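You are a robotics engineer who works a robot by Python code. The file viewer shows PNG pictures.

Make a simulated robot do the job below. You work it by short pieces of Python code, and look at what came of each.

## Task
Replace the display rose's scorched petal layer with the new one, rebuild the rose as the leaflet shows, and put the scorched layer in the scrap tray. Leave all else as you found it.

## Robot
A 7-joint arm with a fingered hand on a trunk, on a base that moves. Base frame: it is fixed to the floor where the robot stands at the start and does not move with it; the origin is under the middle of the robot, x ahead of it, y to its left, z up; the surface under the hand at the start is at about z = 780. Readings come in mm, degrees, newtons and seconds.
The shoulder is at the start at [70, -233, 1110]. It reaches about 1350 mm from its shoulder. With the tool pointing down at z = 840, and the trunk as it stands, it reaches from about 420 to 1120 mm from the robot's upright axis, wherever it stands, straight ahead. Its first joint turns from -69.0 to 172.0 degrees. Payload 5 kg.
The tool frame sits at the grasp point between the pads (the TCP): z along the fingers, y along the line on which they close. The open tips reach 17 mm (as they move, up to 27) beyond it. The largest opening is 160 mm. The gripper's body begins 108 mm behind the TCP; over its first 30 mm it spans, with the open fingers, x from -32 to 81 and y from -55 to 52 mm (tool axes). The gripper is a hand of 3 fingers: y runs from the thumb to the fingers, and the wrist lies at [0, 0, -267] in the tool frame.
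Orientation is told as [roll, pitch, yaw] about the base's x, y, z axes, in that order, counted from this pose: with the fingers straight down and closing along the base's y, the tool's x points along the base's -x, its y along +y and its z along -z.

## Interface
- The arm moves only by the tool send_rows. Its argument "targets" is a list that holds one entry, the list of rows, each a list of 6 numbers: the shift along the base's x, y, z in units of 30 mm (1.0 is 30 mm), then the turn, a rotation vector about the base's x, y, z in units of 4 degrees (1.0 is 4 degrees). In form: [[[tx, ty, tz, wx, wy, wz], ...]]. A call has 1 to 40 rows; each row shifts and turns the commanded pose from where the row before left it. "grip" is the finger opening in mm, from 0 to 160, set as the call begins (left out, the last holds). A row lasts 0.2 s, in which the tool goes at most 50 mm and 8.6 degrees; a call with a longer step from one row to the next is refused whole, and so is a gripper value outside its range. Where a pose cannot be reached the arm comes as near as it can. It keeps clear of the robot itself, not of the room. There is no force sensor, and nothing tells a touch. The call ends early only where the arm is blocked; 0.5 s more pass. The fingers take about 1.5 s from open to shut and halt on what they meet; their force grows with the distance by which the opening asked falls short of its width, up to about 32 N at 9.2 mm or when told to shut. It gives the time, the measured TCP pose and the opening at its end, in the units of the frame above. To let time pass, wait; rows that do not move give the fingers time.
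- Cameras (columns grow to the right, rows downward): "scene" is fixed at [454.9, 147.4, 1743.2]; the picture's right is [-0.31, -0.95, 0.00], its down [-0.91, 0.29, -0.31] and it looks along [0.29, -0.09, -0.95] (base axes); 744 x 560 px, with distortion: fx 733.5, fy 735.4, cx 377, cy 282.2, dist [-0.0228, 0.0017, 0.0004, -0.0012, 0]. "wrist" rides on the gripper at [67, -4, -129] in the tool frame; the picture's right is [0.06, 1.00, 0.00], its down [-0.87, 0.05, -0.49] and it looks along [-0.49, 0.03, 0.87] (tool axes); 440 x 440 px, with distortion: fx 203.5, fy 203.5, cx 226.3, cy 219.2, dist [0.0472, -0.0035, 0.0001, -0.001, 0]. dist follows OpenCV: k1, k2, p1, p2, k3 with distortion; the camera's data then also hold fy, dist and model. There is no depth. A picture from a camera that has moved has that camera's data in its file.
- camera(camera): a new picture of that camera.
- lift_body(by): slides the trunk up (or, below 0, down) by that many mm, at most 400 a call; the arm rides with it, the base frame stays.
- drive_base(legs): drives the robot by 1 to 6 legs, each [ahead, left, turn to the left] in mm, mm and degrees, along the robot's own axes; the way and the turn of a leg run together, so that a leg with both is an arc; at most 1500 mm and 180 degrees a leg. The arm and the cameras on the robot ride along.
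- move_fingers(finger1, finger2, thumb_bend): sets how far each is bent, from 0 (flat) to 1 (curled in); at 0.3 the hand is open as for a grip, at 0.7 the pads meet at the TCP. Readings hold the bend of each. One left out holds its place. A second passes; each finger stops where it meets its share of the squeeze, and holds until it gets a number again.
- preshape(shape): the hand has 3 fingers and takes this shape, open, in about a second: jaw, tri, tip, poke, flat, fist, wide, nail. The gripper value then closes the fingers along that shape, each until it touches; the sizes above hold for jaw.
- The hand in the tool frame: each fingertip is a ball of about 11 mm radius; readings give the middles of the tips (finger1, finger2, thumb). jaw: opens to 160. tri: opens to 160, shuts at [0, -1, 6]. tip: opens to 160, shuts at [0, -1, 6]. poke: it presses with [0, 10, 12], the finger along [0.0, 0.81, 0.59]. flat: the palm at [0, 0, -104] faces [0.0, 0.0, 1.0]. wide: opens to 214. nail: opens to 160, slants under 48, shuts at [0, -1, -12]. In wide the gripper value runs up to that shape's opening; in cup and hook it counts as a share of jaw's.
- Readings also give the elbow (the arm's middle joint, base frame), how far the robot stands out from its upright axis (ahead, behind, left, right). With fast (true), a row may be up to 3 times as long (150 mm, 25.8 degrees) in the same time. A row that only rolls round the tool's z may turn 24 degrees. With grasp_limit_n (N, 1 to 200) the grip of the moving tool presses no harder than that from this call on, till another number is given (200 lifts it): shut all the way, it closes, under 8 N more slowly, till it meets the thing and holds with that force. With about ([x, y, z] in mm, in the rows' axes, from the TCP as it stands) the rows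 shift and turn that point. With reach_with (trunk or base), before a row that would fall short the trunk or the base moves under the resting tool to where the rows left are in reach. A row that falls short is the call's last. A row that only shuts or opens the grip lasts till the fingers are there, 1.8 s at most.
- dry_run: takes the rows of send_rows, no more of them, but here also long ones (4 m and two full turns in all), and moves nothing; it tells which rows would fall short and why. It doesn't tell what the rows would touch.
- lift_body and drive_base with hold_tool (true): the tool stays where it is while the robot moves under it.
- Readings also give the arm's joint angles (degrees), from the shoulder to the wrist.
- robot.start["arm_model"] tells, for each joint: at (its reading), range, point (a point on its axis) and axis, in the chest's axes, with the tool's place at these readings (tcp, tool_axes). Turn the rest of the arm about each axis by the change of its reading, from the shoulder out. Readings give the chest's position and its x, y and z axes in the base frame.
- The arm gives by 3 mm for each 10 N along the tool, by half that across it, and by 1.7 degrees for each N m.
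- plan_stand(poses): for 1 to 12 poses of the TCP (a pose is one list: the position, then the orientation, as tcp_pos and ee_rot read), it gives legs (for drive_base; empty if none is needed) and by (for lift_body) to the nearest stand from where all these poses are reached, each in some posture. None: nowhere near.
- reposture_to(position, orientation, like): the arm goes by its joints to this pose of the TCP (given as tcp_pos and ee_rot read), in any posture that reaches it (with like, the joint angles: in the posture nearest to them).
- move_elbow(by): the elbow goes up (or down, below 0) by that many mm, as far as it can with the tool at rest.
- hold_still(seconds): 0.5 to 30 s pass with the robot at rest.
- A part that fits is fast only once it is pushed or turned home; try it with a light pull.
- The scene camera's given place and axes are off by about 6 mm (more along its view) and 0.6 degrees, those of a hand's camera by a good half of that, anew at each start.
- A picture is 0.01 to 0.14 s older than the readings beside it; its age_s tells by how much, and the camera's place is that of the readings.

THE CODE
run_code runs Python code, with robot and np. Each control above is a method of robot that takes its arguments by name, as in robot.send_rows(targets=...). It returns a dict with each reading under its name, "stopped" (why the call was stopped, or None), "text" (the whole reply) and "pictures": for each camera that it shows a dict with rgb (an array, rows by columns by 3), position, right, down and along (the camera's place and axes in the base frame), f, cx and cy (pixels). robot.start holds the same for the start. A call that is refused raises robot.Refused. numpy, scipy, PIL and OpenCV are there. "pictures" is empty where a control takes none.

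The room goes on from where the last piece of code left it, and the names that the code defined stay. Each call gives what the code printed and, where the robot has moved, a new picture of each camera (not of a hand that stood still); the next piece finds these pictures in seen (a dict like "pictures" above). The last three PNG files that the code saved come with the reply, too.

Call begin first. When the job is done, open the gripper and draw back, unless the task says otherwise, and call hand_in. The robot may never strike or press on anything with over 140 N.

Request:
begin()

```text
The code runs in /workdir/runs/start0.
time_s: 0.0
tcp_pos: [685.5, -109.4, 1146.9]
ee_rot: [0.1, -0.1, 0.0]
opening: 160.1
shape: jaw
bend: [0.3, 0.3, 0.3]
fingertips: [[15.1, 89.6, 6.8], [-15.1, 89.6, 7.1], [-0.3, -92.4, 5.4]]
joint angles: [139.7, 26.8, -112.5, 102.6, -83.7, 42.6, 69.3]
elbow: [411.4, -456.7, 1494.2]
trunk travel left (down, up): [-500.0, 440.0]
robot x, y, heading: [-0.4, -0.3, 0.1]
stands out: [749.0, 280.0, 280.0, 549.0]
chest position: [4.1, -3.2, 1110.1]
chest axes: [[1.0, 0.0, -0.004], [0.0, 1.0, 0.0031], [0.004, -0.0031, 1.0]]
at 0 s; pictures: scene, wrist
```

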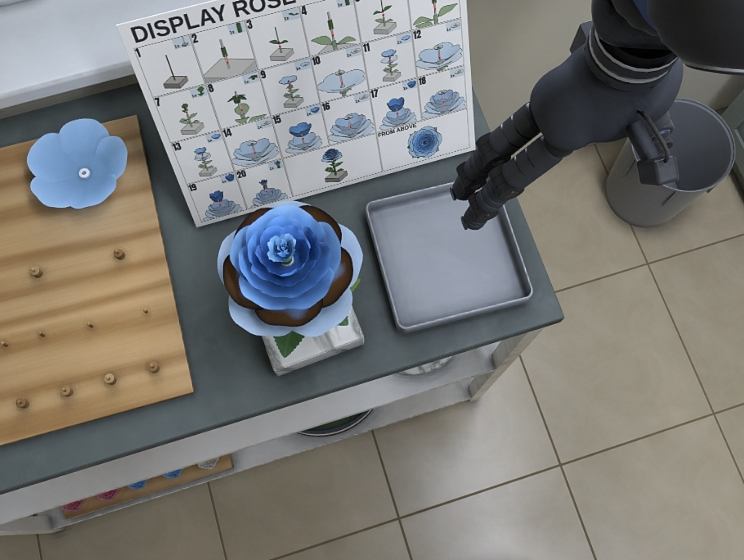

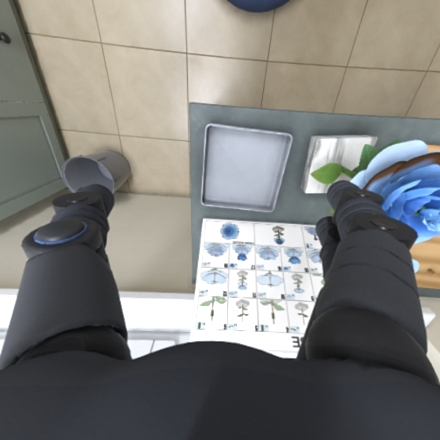

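```python
from PIL import Image
import cv2, os
print(robot.start.keys())
for k,v in robot.start.items():
    if k not in('pictures','text'): print(k,v)
P=robot.start['pictures']
for c in P:
    print(c,{k:v for k,v in P[c].items() if k!='rgb'})
im=Image.fromarray(P['scene']['rgb'])
im.crop((110,0,490,240)).resize((1520,960),Image.LANCZOS).save('a.png')
im.crop((190,180,390,390)).resize((1000,1050),Image.LANCZOS).save('b.png')
im.crop((0,100,220,460)).resize((880,1440),Image.LANCZOS).save('c.png')
```

```text
dict_keys(['stopped', 'text', 'time_s', 'tcp_pos', 'ee_rot', 'opening', 'shape', 'bend', 'fingertips', 'joint angles', 'elbow', 'trunk travel left (down, up)', 'robot x, y, heading', 'stands out', 'chest position', 'chest axes', 'pictures', 'arm_model'])
stopped None
time_s 0.0
tcp_pos [685.5, -109.4, 1146.9]
ee_rot [0.1, -0.1, 0.0]
opening 160.1
shape jaw
bend [0.3, 0.3, 0.3]
fingertips [[15.1, 89.6, 6.8], [-15.1, 89.6, 7.1], [-0.3, -92.4, 5.4]]
joint angles [139.7, 26.8, -112.5, 102.6, -83.7, 42.6, 69.3]
elbow [411.4, -456.7, 1494.2]
trunk travel left (down, up) [-500.0, 440.0]
robot x, y, heading [-0.4, -0.3, 0.1]
stands out [749.0, 280.0, 280.0, 549.0]
chest position [4.1, -3.2, 1110.1]
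chest axes [[1.0, 0.0, -0.004], [0.0, 1.0, 0.0031], [0.004, -0.0031, 1.0]]
arm_model {'at': [139.68, 26.77, -112.55, 102.61, -83.71, 42.58, 69.26], 'range': [[-66.0, 170.0], [-23.0, 147.0], [-147.0, 147.0], [2.0, 144.0], [-84.0, 84.0], [-115.0, 115.0], [-172.0, 172.0]], 'point': [[65.6, -141.9, 1.2], [65.6, -229.8, 1.5], [162.4, -305.3, 116.8], [409.6, -450.5, 388.4], [614.5, -77.3, 379.3], [674.6, -100.3, 310.5], [675.0, -100.5, 255.5]], 'axis': [[0.0, -1.0, 0.0031], [0.765, -0.002, -0.644], [0.575, -0.4484, 0.6844], [-0.5953, 0.3446, 0.7259], [0.6836, -0.2576, 0.6829], [0.3545, 0.9351, -0.0022], [0.0073, -0.0051, -1.0]], 'slides': [False, False, False, False, False, False, False], 'tcp': [676.6, -101.6, 43.7], 'tool_axes': [[-1.0, 0.0004, -0.0073], [0.0004, 1.0, -0.0051], [0.0073, -0.0051, -1.0]]}
scene {'position': array([ 454.9,  147.4, 1743.2]), 'right': array([-0.3056, -0.9522,  0.    ]), 'down': array([-0.9059,  0.2908, -0.3077]), 'along': array([ 0.293 , -0.094 , -0.9515]), 'f': 733.5, 'cx': 377.0, 'cy': 282.2, 'fy': 735.4, 'dist': array([-0.0228,  0.0017,  0.0004, -0.0012,  0.    ]), 'model': 'radial', 'age_s': 0.098}
wrist {'position': array([ 620.2, -112.6, 1273.6]), 'right': array([-0.0616,  0.9981,  0.0012]), 'down': array([0.8702, 0.053 , 0.4899]), 'along': array([ 0.4889,  0.0312, -0.8718]), 'f': 203.5, 'cx': 226.3, 'cy': 219.2, 'fy': 203.5, 'dist': array([ 0.0472, -0.0035,  0.0001, -0.001 ,  0.    ]), 'model': 'radial', 'age_s': 0.096}
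at 0 s; pictures: a.png, b.png, c.png
```

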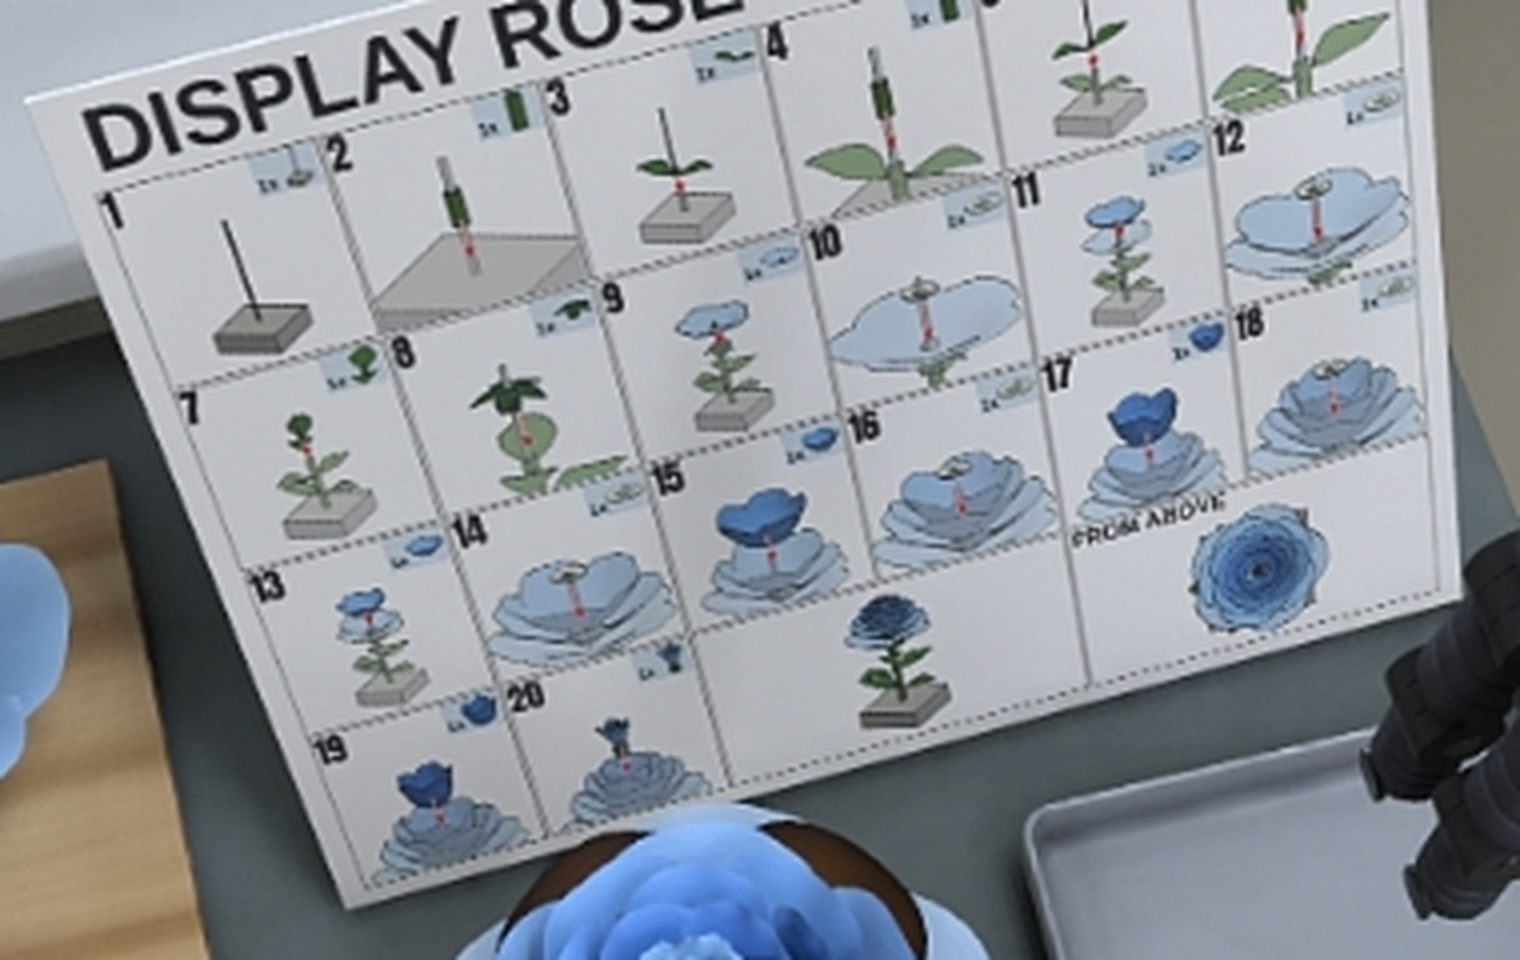

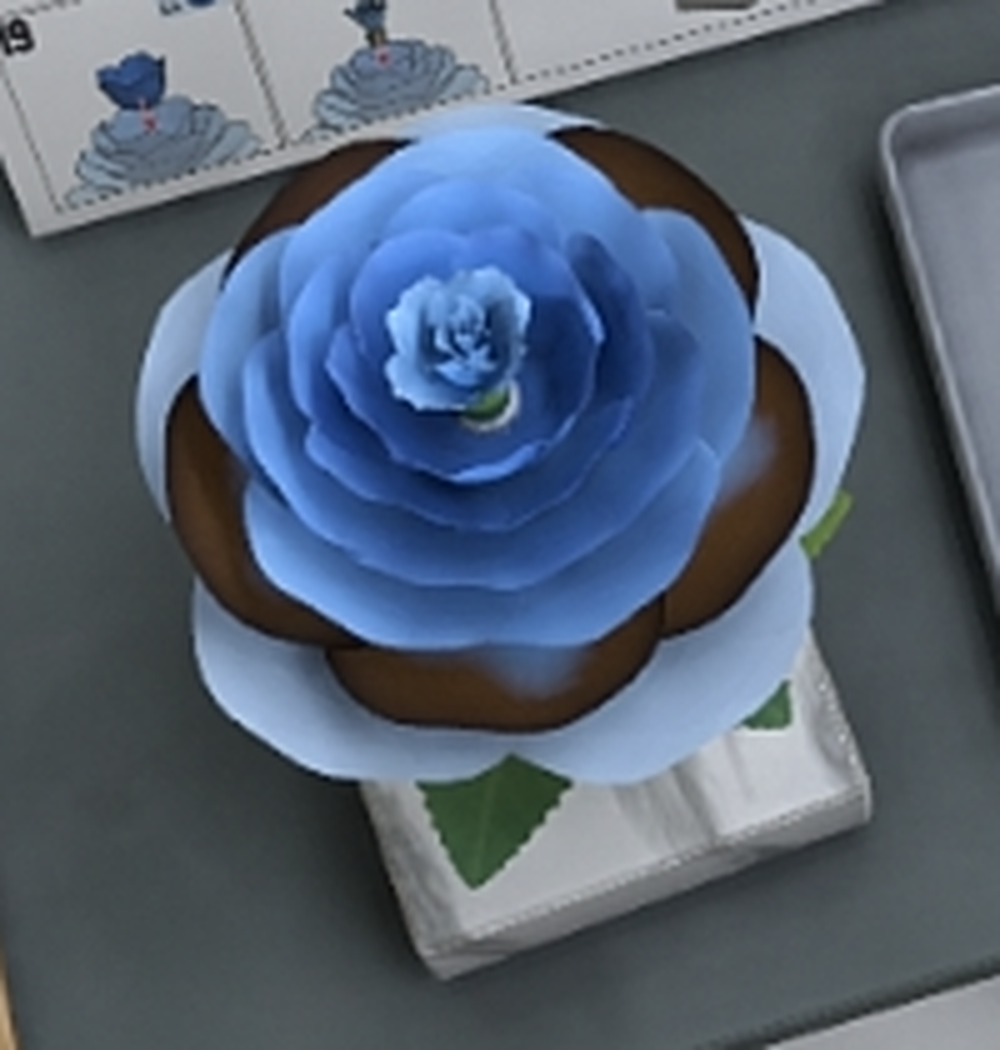

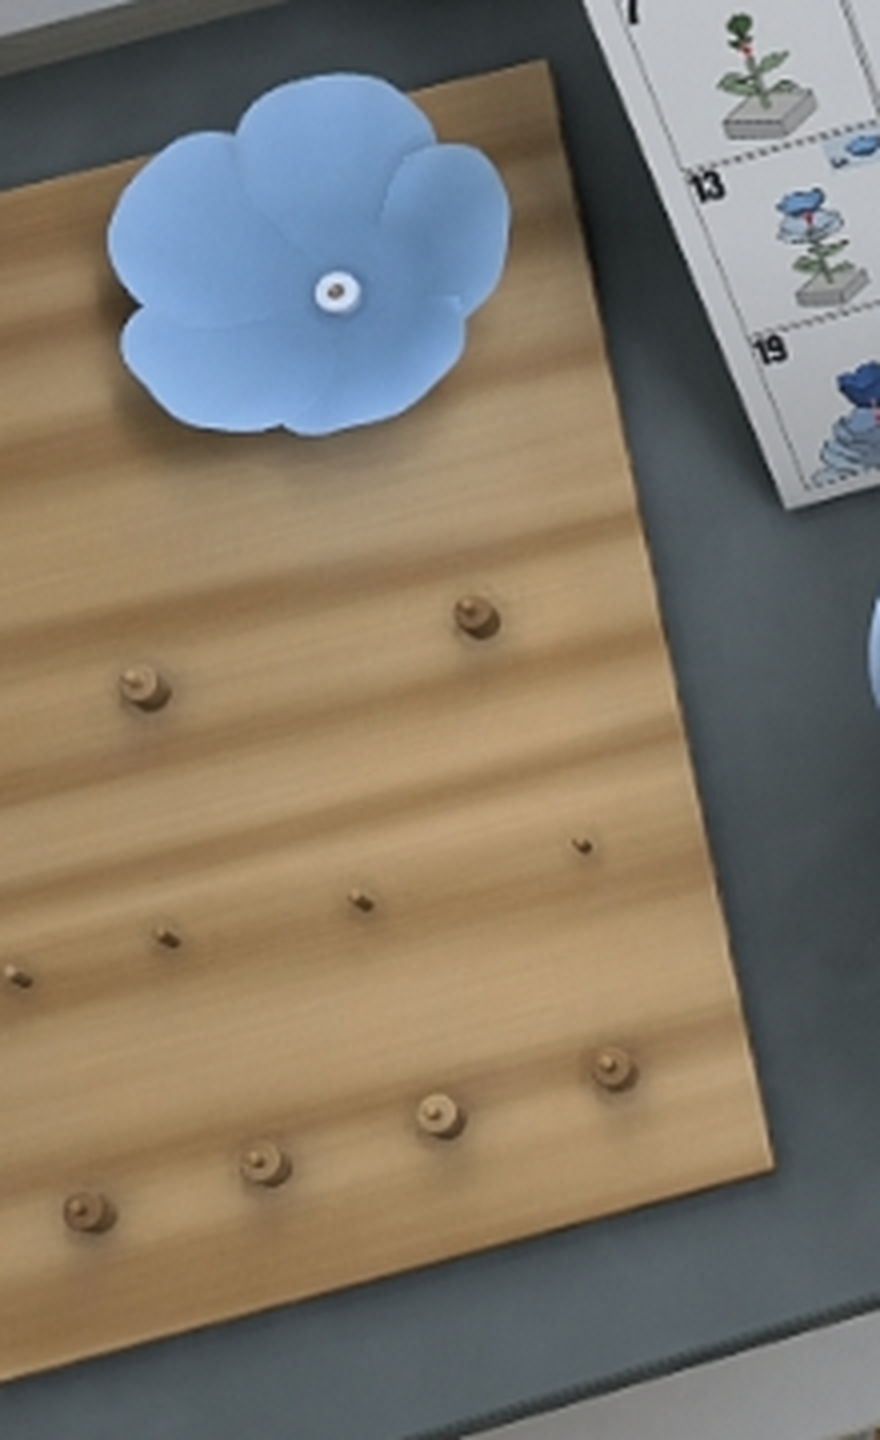

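```python
from scipy.spatial.transform import Rotation as Rot
import time, pickle
R0=np.diag([-1.,1,-1])
def Rof(rpy): return Rot.from_euler('xyz',rpy,degrees=True).as_matrix()@R0
def rpyof(R): return Rot.from_matrix(R@R0.T).as_euler('xyz',degrees=True)
def Kof(p): return np.array([[p['f'],0,p['cx']],[0,p['fy'],p['cy']],[0,0,1.]])
def Cof(p):
    M=np.array([p['right'],p['down'],p['along']],float)
    U,_,Vt=np.linalg.svd(M); return U@Vt
def proj(p,X):
    X=np.atleast_2d(np.array(X,float)); Xc=(X-p['position'])@Cof(p).T
    uv,_=cv2.projectPoints(Xc,np.zeros(3),np.zeros(3),Kof(p),np.array(p['dist'],float))
    return uv.reshape(-1,2)
def ray(p,uv):
    n=cv2.undistortPointsIter(np.array([[uv]],float),Kof(p),np.array(p['dist'],float),None,None,(3,50,1e-9)).ravel()
    d=Cof(p).T@np.array([n[0],n[1],1]); return np.array(p['position'],float),d/np.linalg.norm(d)
def onz(p,uv,z):
    o,d=ray(p,uv); return o+d*(z-o[2])/d[2]
def tri(obs):
    A=np.zeros((3,3));b=np.zeros(3)
    for p,uv in obs:
        o,d=ray(p,uv); M=np.eye(3)-np.outer(d,d); A+=M;b+=M@o
    X=np.linalg.solve(A,b)
    return X,[np.round(proj(p,X)[0]-uv,1) for p,uv in obs]
def crop(p,box,s,name,grid=True,marks=None):
    from PIL import ImageDraw
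    x0,y0,x1,y1=box
    im=Image.fromarray(p['rgb']).crop(box).resize((int((x1-x0)*s),int((y1-y0)*s)),Image.BICUBIC)
    d=ImageDraw.Draw(im)
    if grid:
        st=10 if (x1-x0)<=160 else 20
        for x in range((x0//st+1)*st,x1,st):
            X=(x-x0+.5)*s; d.line([(X,0),(X,8)],fill=(255,255,0)); d.text((X-8,10),str(x),fill=(255,255,0))
        for y in range((y0//st+1)*st,y1,st):
            Y=(y-y0+.5)*s; d.line([(0,Y),(8,Y)],fill=(255,255,0)); d.text((10,Y-5),str(y),fill=(255,255,0))
    if marks is not None:
        for u,v in marks:
            X=(u-x0+.5)*s;Y=(v-y0+.5)*s
            d.ellipse([X-2,Y-2,X+2,Y+2],fill=(255,0,0))
    if name: im.save(name)
    return im
S0=P['scene'];W0=P['wrist']
np.set_printoptions(precision=2,suppress=True)
for n,uv in dict(tablecorner=(563,319),board=(193,392),board2=(137,115),peg1=(153,367),peg2=(110,379),peg3=(67,391),peg4=(23,403),pin1=(146,312),pin2=(91,326),pin3=(42,335),pb1=(119,255),pb2=(36,273),new=(84,173),tray1=(367,203),tray2=(532,297),tray3=(400,332),leaf1=(197,227),leaf2=(475,149)).items():
    print(n,onz(S0,uv,790))
print(tri([(S0,(563,319)),(W0,(190,103))]))
print(tri([(S0,(283,248)),(W0,(430,217))]))
crop(W0,(200,90,440,330),4,'a.png')
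```

```text
tablecorner [ 622.4  -169.51  790.  ]
board [678.82 327.52 790.  ]
board2 [1103.74  311.75  790.  ]
peg1 [727.09 370.17 790.  ]
peg2 [728.71 427.57 790.  ]
peg3 [730.31 484.54 790.  ]
peg4 [732.3  542.36 790.  ]
pin1 [803.59 362.94 790.  ]
pin2 [807.12 437.69 790.  ]
pin3 [814.99 502.92 790.  ]
pb1 [895.26 381.26 790.  ]
pb2 [904.54 495.84 790.  ]
new [1034.27  404.25  790.  ]
tray1 [864.65  30.76 790.  ]
tray2 [ 663.97 -140.97  790.  ]
tray3 [672.59  45.26 790.  ]
leaf1 [902.71 268.49 790.  ]
leaf2 [ 898.11 -144.48  790.  ]
(array([ 628.58, -190.71,  736.01]), [array([3. , 1.5]), array([1.5, 1.9])])
(array([ 736.25,  158.42, 1035.05]), [array([0.3, 1.3]), array([-0.3,  1.1])])
at 0 s; pictures: a.png
```

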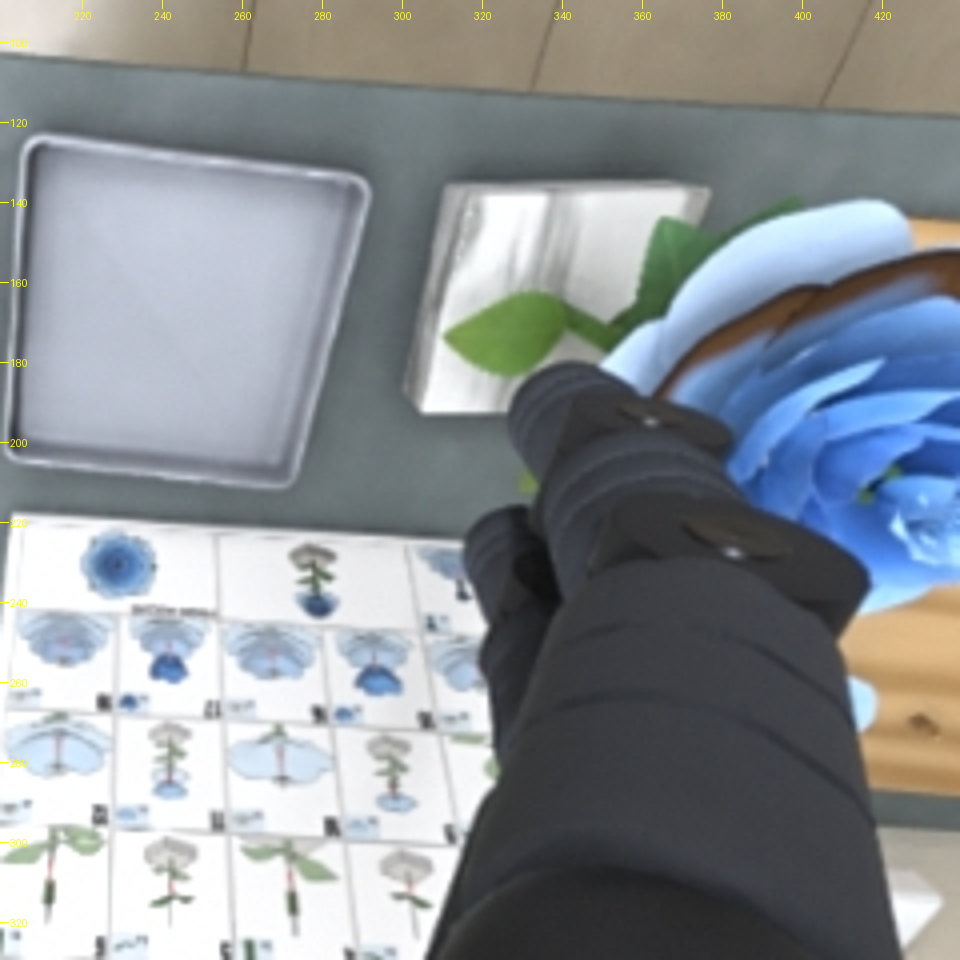

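```python
ST={'r':robot.start}
LOG=[]
def upd(r):
    ST['r']=r; return r
def pose():
    r=ST['r']; return np.array(r['tcp_pos'],float),Rof(r['ee_rot'])
def mkrows(p0,Ra,p1,Rb,step=30,astep=6,ease=True):
    d=np.array(p1,float)-p0; w=Rot.from_matrix(Rb@Ra.T).as_rotvec(degrees=True)
    n=max(1,int(np.ceil(max(np.linalg.norm(d)/step,np.linalg.norm(w)/astep))))
    return [list(d/n/30)+list(w/n/4)]*n
CMD={'p':np.array(robot.start['tcp_pos'],float),'R':Rof(robot.start['ee_rot'])}
def sync():
    CMD['p'],CMD['R']=pose()
def go(p=None,rpy=None,R=None,step=30,astep=6,grip=None,quiet=False,**kw):
    p0,Ra=pose()
    if p is None: p=p0
    if R is None: R=Ra if rpy is None else Rof(rpy)
    rows=mkrows(p0,Ra,p,R,step,astep)
    for i in range(0,len(rows),40):
        a=dict(targets=[[list(map(float,x)) for x in rows[i:i+40]]],**kw)
        if grip is not None: a['grip']=grip
        r=upd(robot.send_rows(**a))
        if r['stopped']: print('STOPPED',r['stopped']); break
    if not quiet: print('t',r['time_s'],'tcp',r['tcp_pos'],'rot',r['ee_rot'],'open',r['opening'],'err',np.array(r['tcp_pos'])-p)
    return r
def dry(p,rpy=None,R=None):
    p0,Ra=pose()
    if R is None: R=Ra if rpy is None else Rof(rpy)
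    rows=mkrows(p0,Ra,p,R,100,20)
    r=robot.dry_run(targets=[[list(map(float,x)) for x in rows]]); print(r['text']); return r
PICS={}
def snap(name,cam='wrist'):
    r=robot.camera(camera=cam); p=r['pictures'][cam]; p=dict(p); p['tcp']=np.array(ST['r']['tcp_pos']); p['rot']=np.array(ST['r']['ee_rot']); PICS[name]=p; return p
dry([736,158,1200],[0,0,0])
r=go([686,-109,1200],[0,0,0])
r=go([736,158,1200],[0,0,0])
print(r['text'])
```

```text
every row is in reach
fingertips at the last pose, as now bent (base frame): [[720.0, 250.0, 1194.0], [750.0, 250.0, 1194.0], [735.0, 68.0, 1196.0]]
t 1.7 tcp [683.0, -107.0, 1200.2] rot [0.1, 0.0, 0.0] open 160.2 err [-3.   2.   0.2]
t 4.9 tcp [737.4, 158.1, 1200.9] rot [0.1, 0.0, 0.0] open 160.2 err [1.4 0.1 0.9]
time_s: 4.9
tcp_pos: [737.4, 158.1, 1200.9]
ee_rot: [0.1, 0.0, 0.0]
opening: 160.2
shape: jaw
bend: [0.3, 0.3, 0.3]
fingertips: [[14.1, 90.6, 6.4], [-15.3, 90.1, 6.0], [-0.3, -92.4, 5.4]]
joint angles: [143.8, -3.2, -121.3, 76.5, -72.7, 59.7, 73.4]
elbow: [416.3, -166.5, 1547.5]
joints allow a turn about the tool's z of: [100.0, -280.0]
trunk travel left (down, up): [-500.0, 440.0]
robot x, y, heading: [-0.4, -0.3, 0.1]
stands out: [798.0, 280.0, 280.0, 310.0]
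chest position: [4.5, -0.4, 1109.2]
chest axes: [[1.0, 0.0001, -0.0042], [-0.0001, 1.0, 0.0011], [0.0042, -0.0011, 1.0]]
at 5 s; pictures: scene, wrist
```

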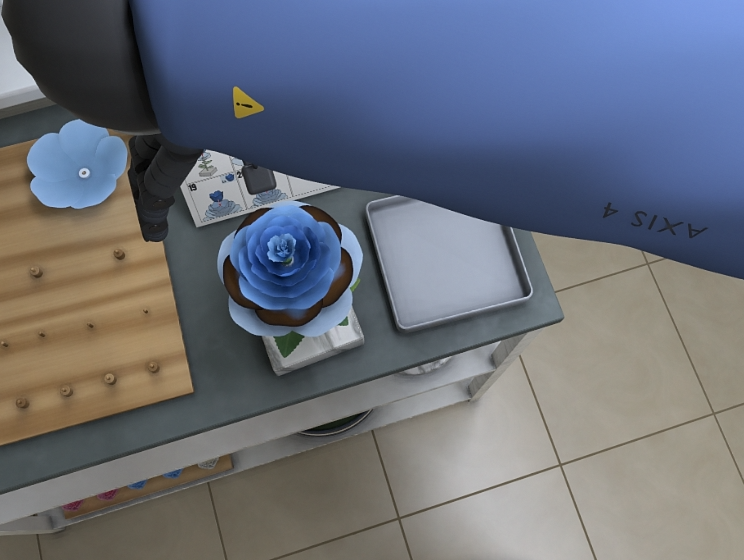

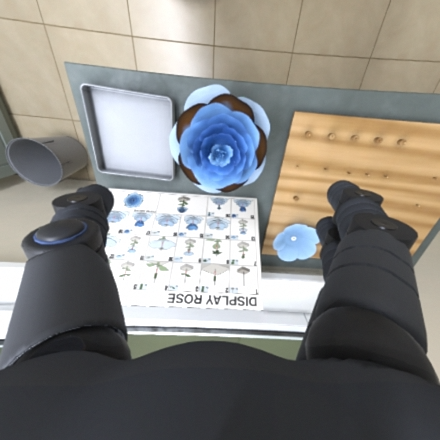

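```python
a=snap('r0')
go([800,158,1100],[0,0,0]); b=snap('r1')
go([737,158,1100],[0,0,0]); c=snap('r2')
crop(b,(110,0,340,230),4.5,'a.png')
crop(c,(110,60,340,290),4.5,'b.png')
print(b['position'],c['position'])
```

```text
t 6.2 tcp [800.2, 158.1, 1099.6] rot [-0.4, 0.2, 0.1] open 160.2 err [ 0.2  0.1 -0.4]
t 7.3 tcp [738.5, 158.6, 1099.0] rot [0.2, 0.0, -0.1] open 160.2 err [ 1.5  0.6 -1. ]
[ 736.6  154.8 1227.6] [ 673.   153.3 1227.7]
at 7 s; pictures: scene, wrist, a.png, b.png
```

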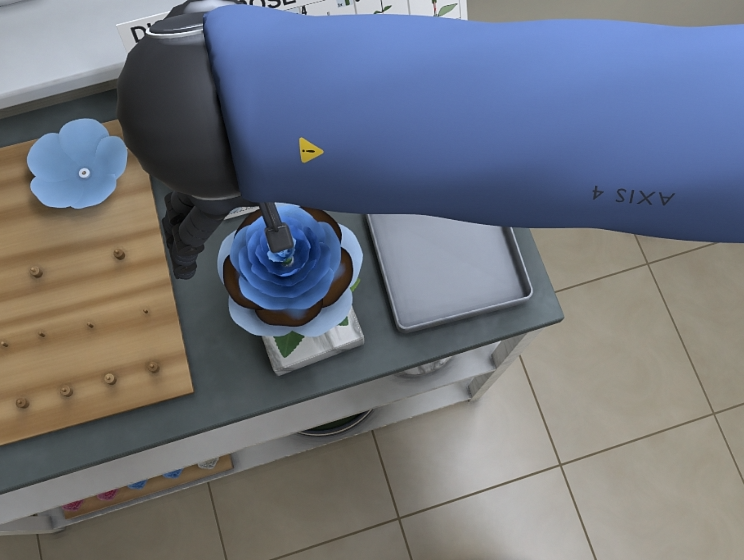

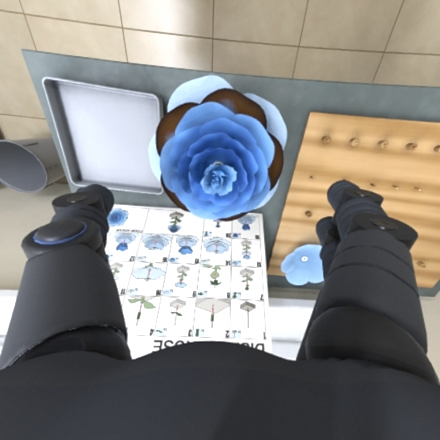

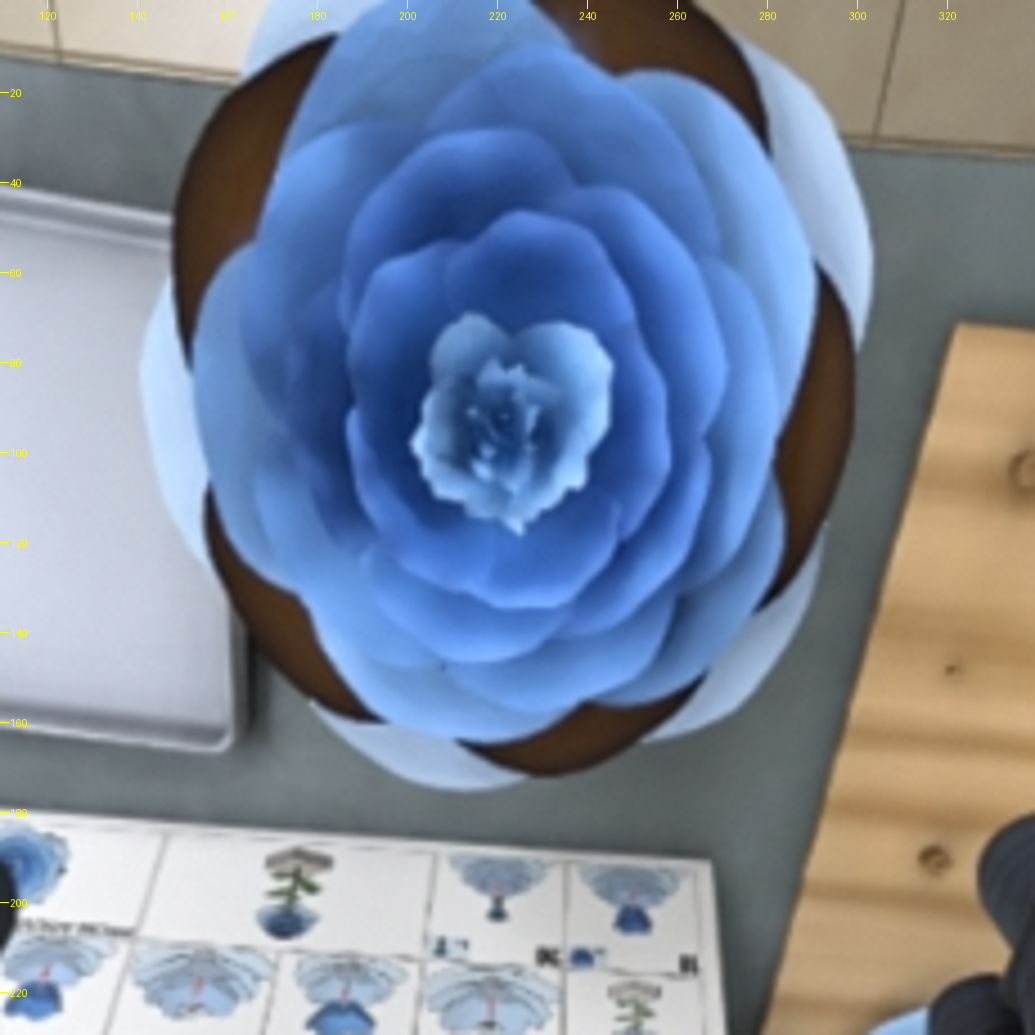

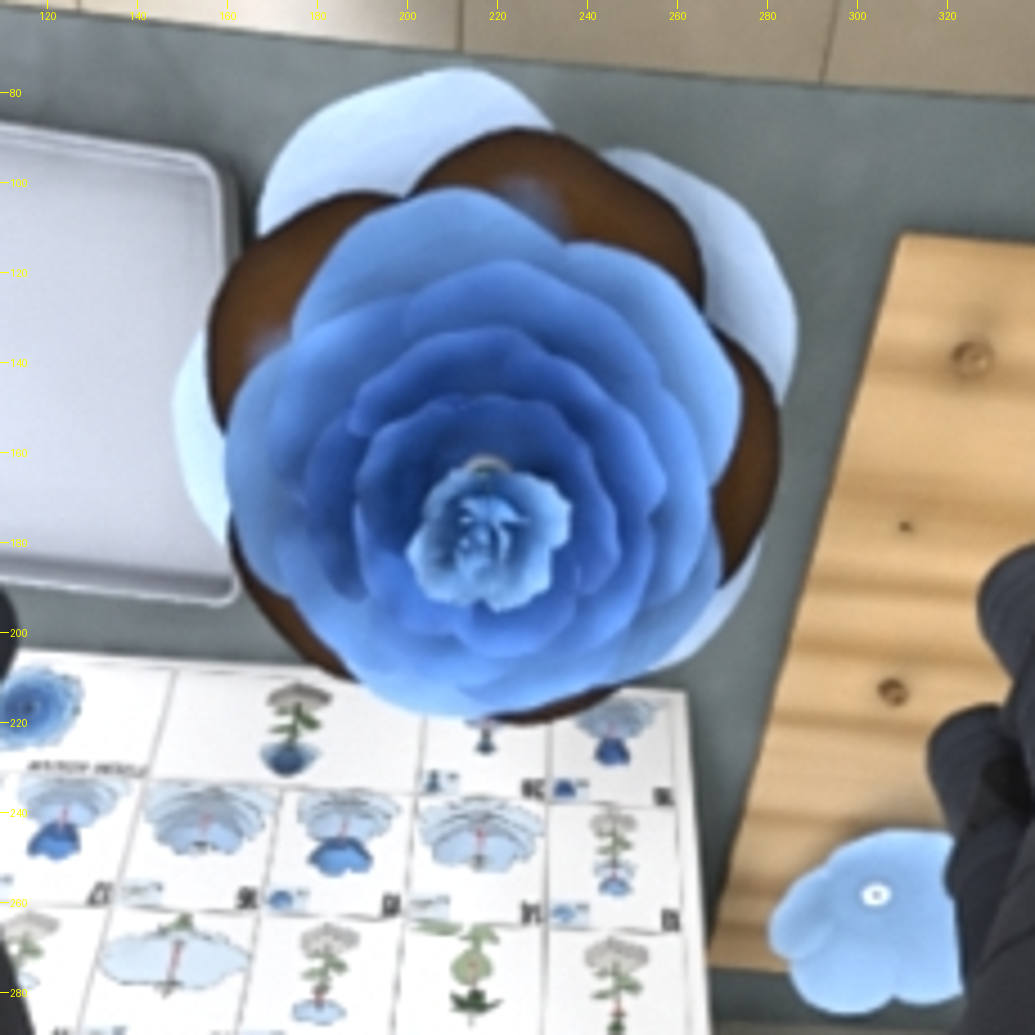

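```python
print(tri([(PICS['r1'],(222,94)),(PICS['r2'],(217.5,180)),(S0,(282.5,247.5))]))
print(tri([(PICS['r1'],(222,94)),(PICS['r2'],(217.5,180))]))
go([680,158,1130],[0,0,0])
dry([650,158,1050],[0,-60,0])
```

```text
(array([ 730.1 ,  152.76, 1058.06]), [array([ 3.5, -0.5]), array([ 3.6, -0.2]), array([ 5.1, -2.4])])
(array([ 730.55,  149.97, 1057.87]), [array([-0.5, -0. ]), array([0.4, 0. ])])
t 8.4 tcp [678.1, 157.3, 1131.5] rot [-0.2, -0.3, 0.0] open 160.2 err [-1.9 -0.7  1.5]
every row is in reach
fingertips at the last pose, as now bent (base frame): [[648.0, 248.0, 1034.0], [663.0, 248.0, 1060.0], [655.0, 66.0, 1047.0]]
at 8 s; pictures: scene, wrist
```

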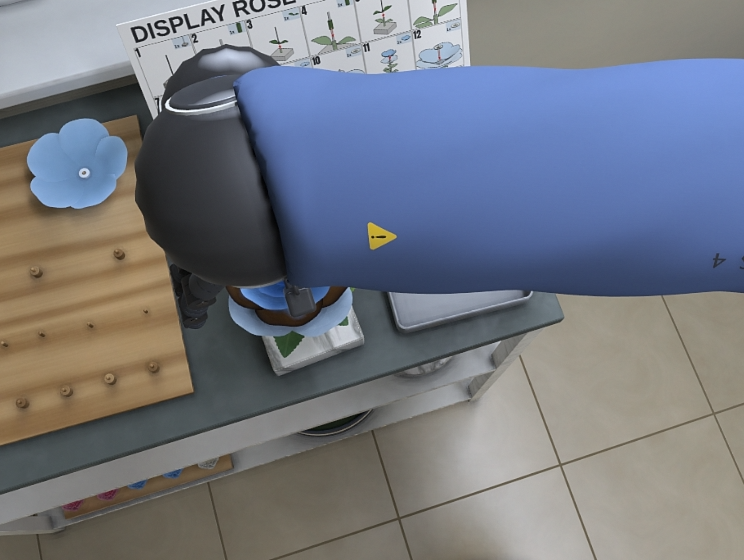

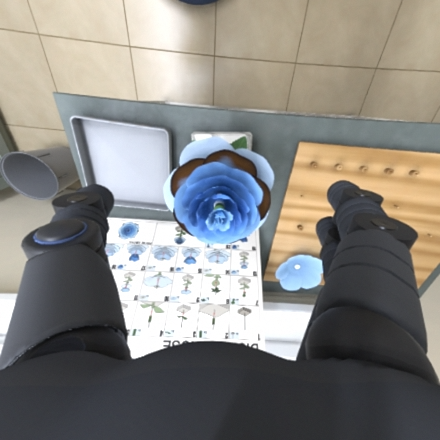

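```python
snap('r3')
go([630,152,1110],[0,-30,0]); a=snap('s0')
go([640,152,1060],[0,-60,0]); b=snap('s1')
print(ST['r']['joint angles'],b['position'],b['along'])
Image.fromarray(b['rgb']).rotate(180).resize((1100,1100),Image.BICUBIC).save('a.png')
```

```text
t 9.8 tcp [630.8, 153.0, 1108.7] rot [0.1, -29.9, 0.1] open 160.2 err [ 0.8  1.  -1.3]
t 11.4 tcp [640.3, 151.8, 1060.6] rot [0.2, -59.8, -0.2] open 160.2 err [ 0.3 -0.2  0.6]
[149.0, -8.6, -113.0, 129.5, -72.6, -15.0, 136.1] [ 495.6  146.9 1067. ] [ 1.    0.03 -0.01]
at 11 s; pictures: scene, wrist, a.png
```

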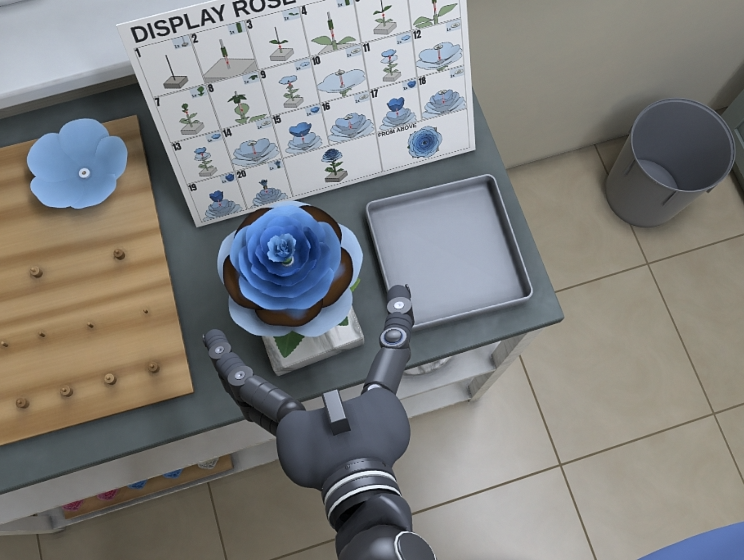

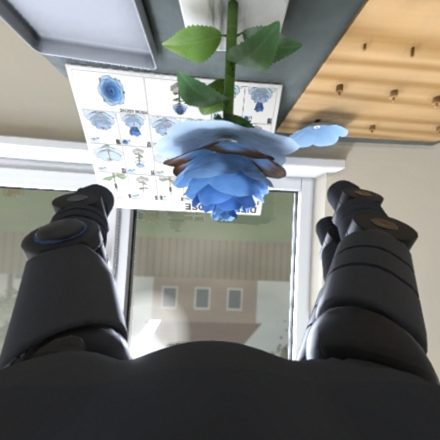

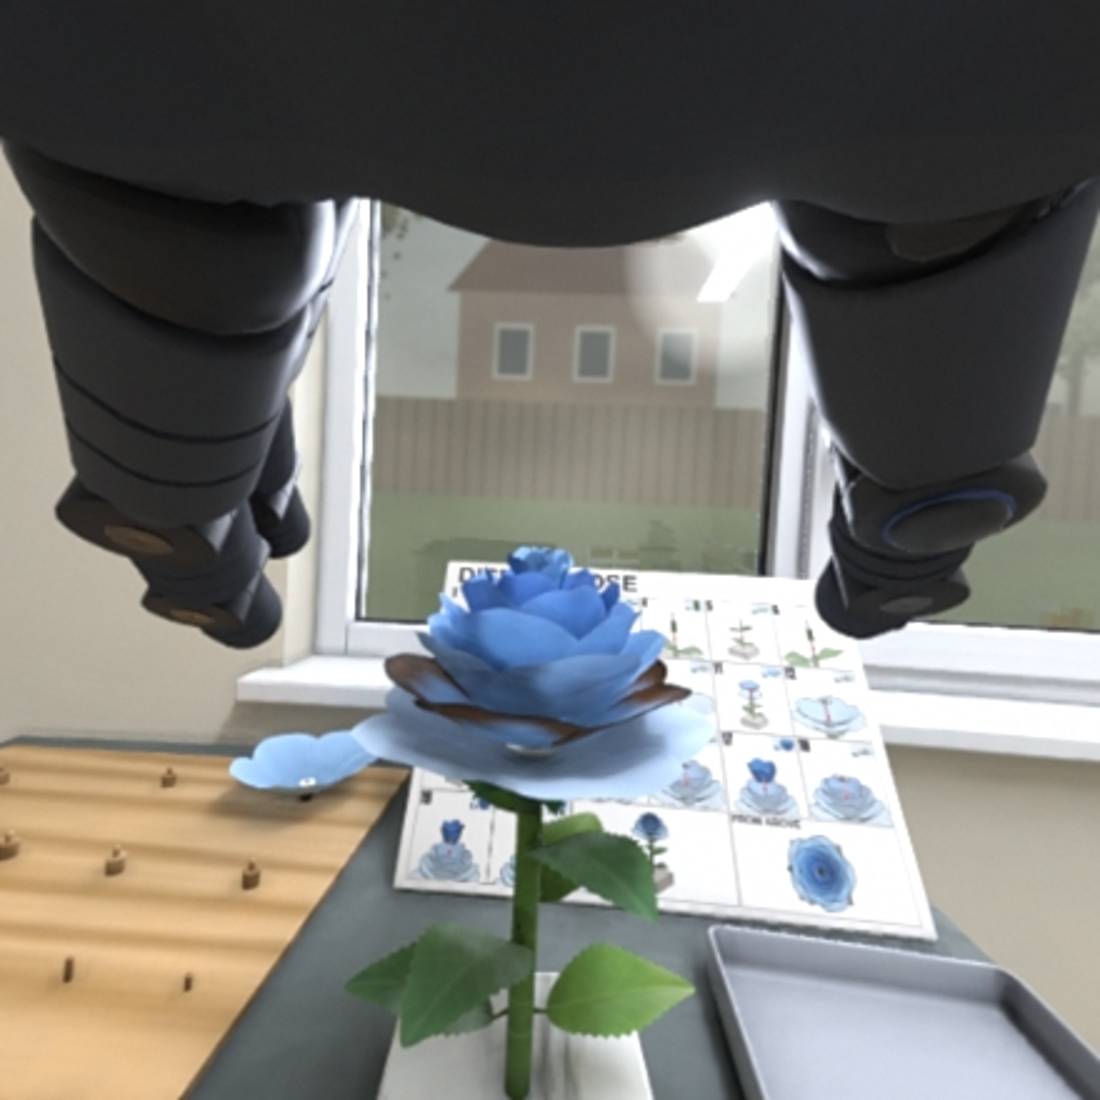

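```python
upd(robot.preshape(shape='wide'))
print(ST['r']['fingertips'])
go([740,152,1050],[0,-60,0]); b=snap('s2')
go([720,152,1000],[0,-60,0]); c=snap('s3')
print(b['position'],c['position'])
crop(b,(110,70,340,260),5,None,grid=False).rotate(180).save('a.png')
crop(c,(110,120,340,310),5,None,grid=False).rotate(180).save('b.png')
```

```text
[[15.1, 117.2, -11.0], [-14.4, 116.7, -10.1], [-0.2, -118.8, -15.1]]
t 13.7 tcp [740.4, 150.3, 1050.8] rot [-0.1, -60.3, 0.0] open 212.8 err [ 0.4 -1.7  0.8]
t 14.6 tcp [718.9, 152.4, 999.4] rot [0.1, -60.1, -0.1] open 212.8 err [-1.1  0.4 -0.6]
[ 595.2  146.2 1055.8] [ 575.8  146.7 1004.4]
at 15 s; pictures: scene, wrist, a.png, b.png
```

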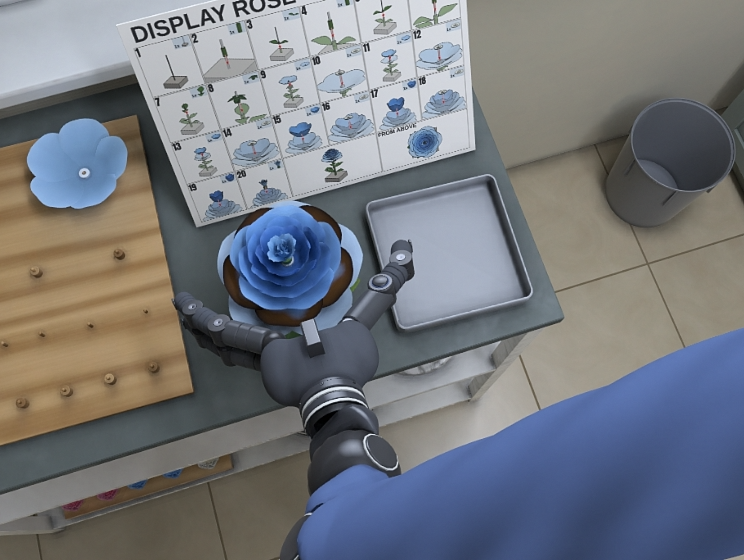

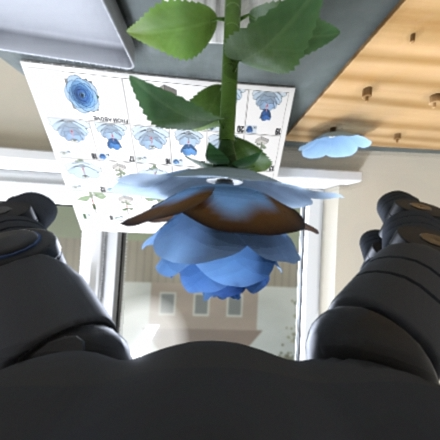

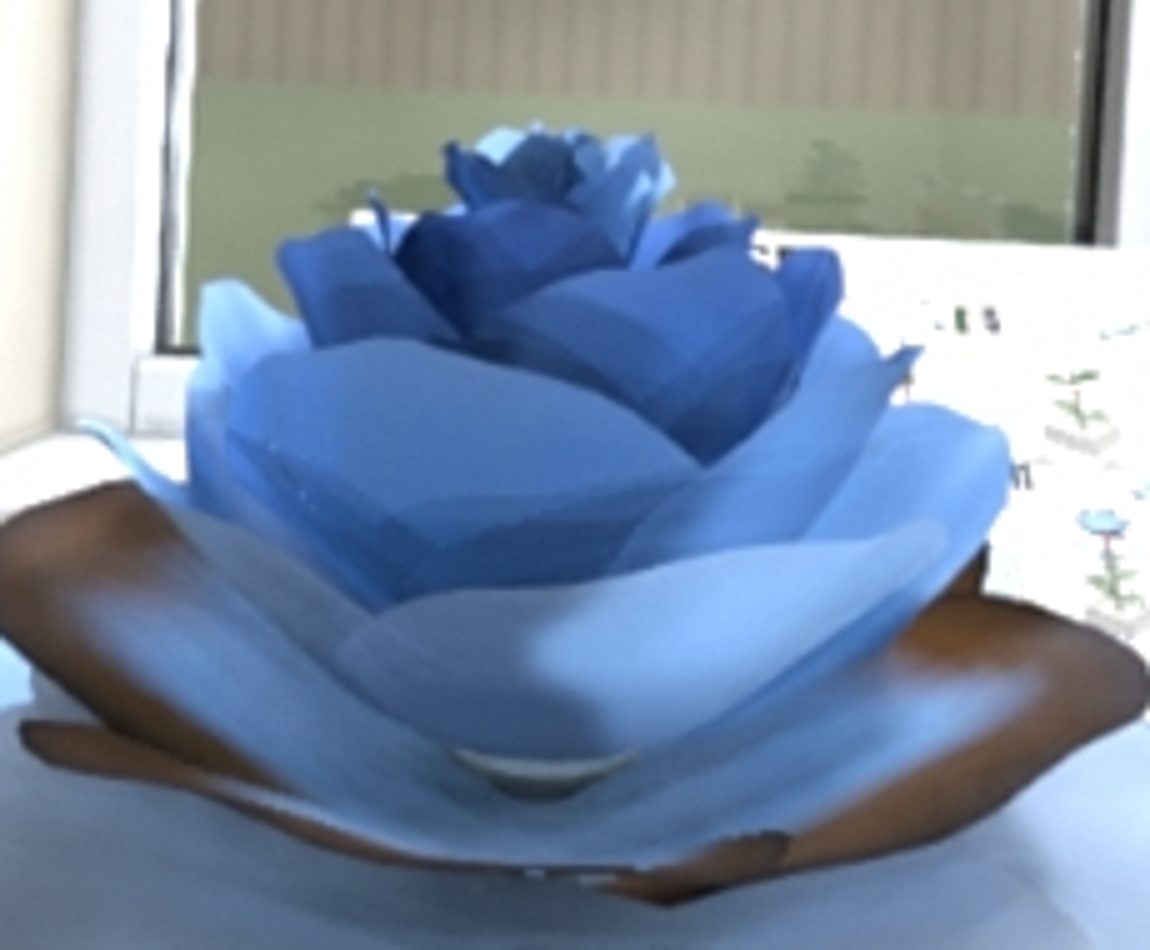

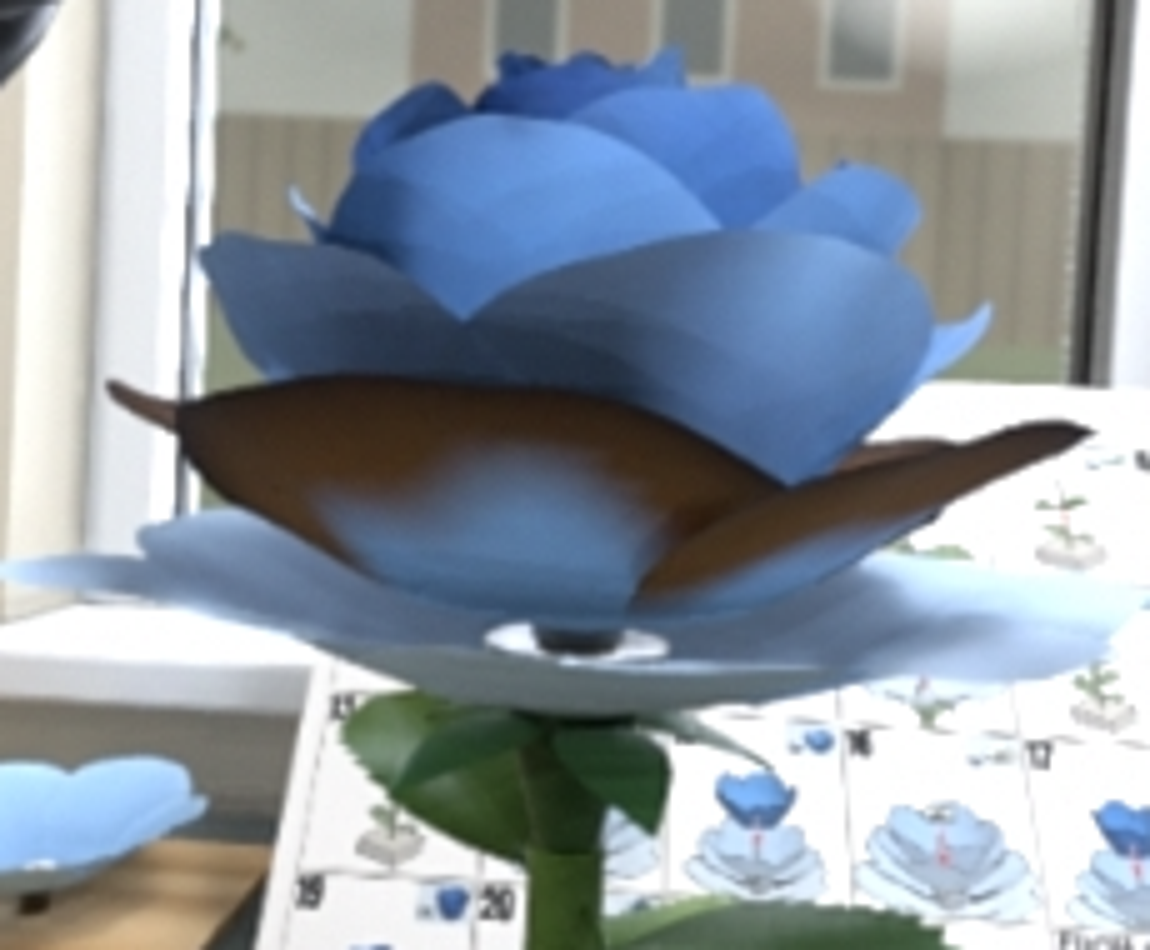

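```python
S1=snap('scene1','scene')
go([640,152,1060],[0,-60,0])
go([640,152,1160],[0,-40,0])
# leaflet corners
print(tri([(S0,(197,227)),(PICS['r0'],(257,198)),(PICS['r2'],(262,213))]))
print(tri([(S0,(117,25)),(PICS['r0'],(263,310))]))
print(tri([(S0,(475,149)),(W0,(203,218))]))
```

```text
t 15.9 tcp [639.1, 151.3, 1059.6] rot [0.2, -60.2, -0.1] open 212.8 err [-0.9 -0.7 -0.4]
t 17.2 tcp [641.3, 154.3, 1159.7] rot [0.0, -39.3, 0.2] open 212.8 err [ 1.3  2.3 -0.3]
(array([936.32, 275.5 , 711.4 ]), [array([2.4, 1.4]), array([0. , 1.4]), array([ 0.9, -0.5])])
(array([1070.27,  266.74, 1024.35]), [array([ 1.7, -1.4]), array([ 1.1, -0.4])])
(array([ 929.37, -165.07,  722.65]), [array([-0.,  0.]), array([-0.,  0.])])
at 17 s; pictures: scene, wrist
```

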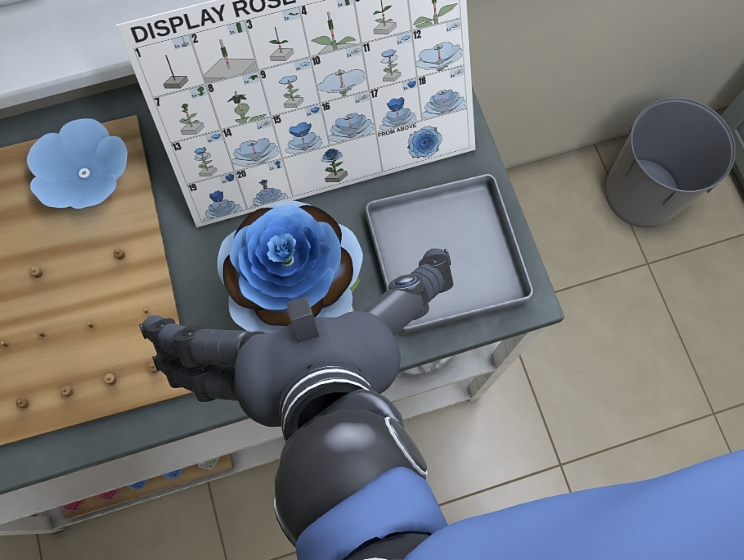

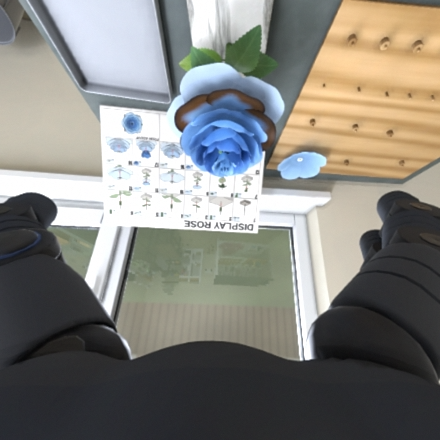

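```python
snap('s4')
go([700,-60,1170],[0,-30,0]); snap('l0')
go([880,-60,1000],[0,-30,0]); a=snap('l1')
Image.fromarray(a['rgb']).rotate(180).resize((1100,1100),Image.BICUBIC).save('a.png')
```

```text
t 19.3 tcp [698.7, -61.9, 1170.1] rot [0.1, -30.4, -0.1] open 212.8 err [-1.3 -1.9  0.1]
t 21.6 tcp [879.8, -58.8, 1001.0] rot [-0.1, -30.0, 0.0] open 212.8 err [-0.2  1.2  1. ]
at 22 s; pictures: scene, wrist, a.png
```

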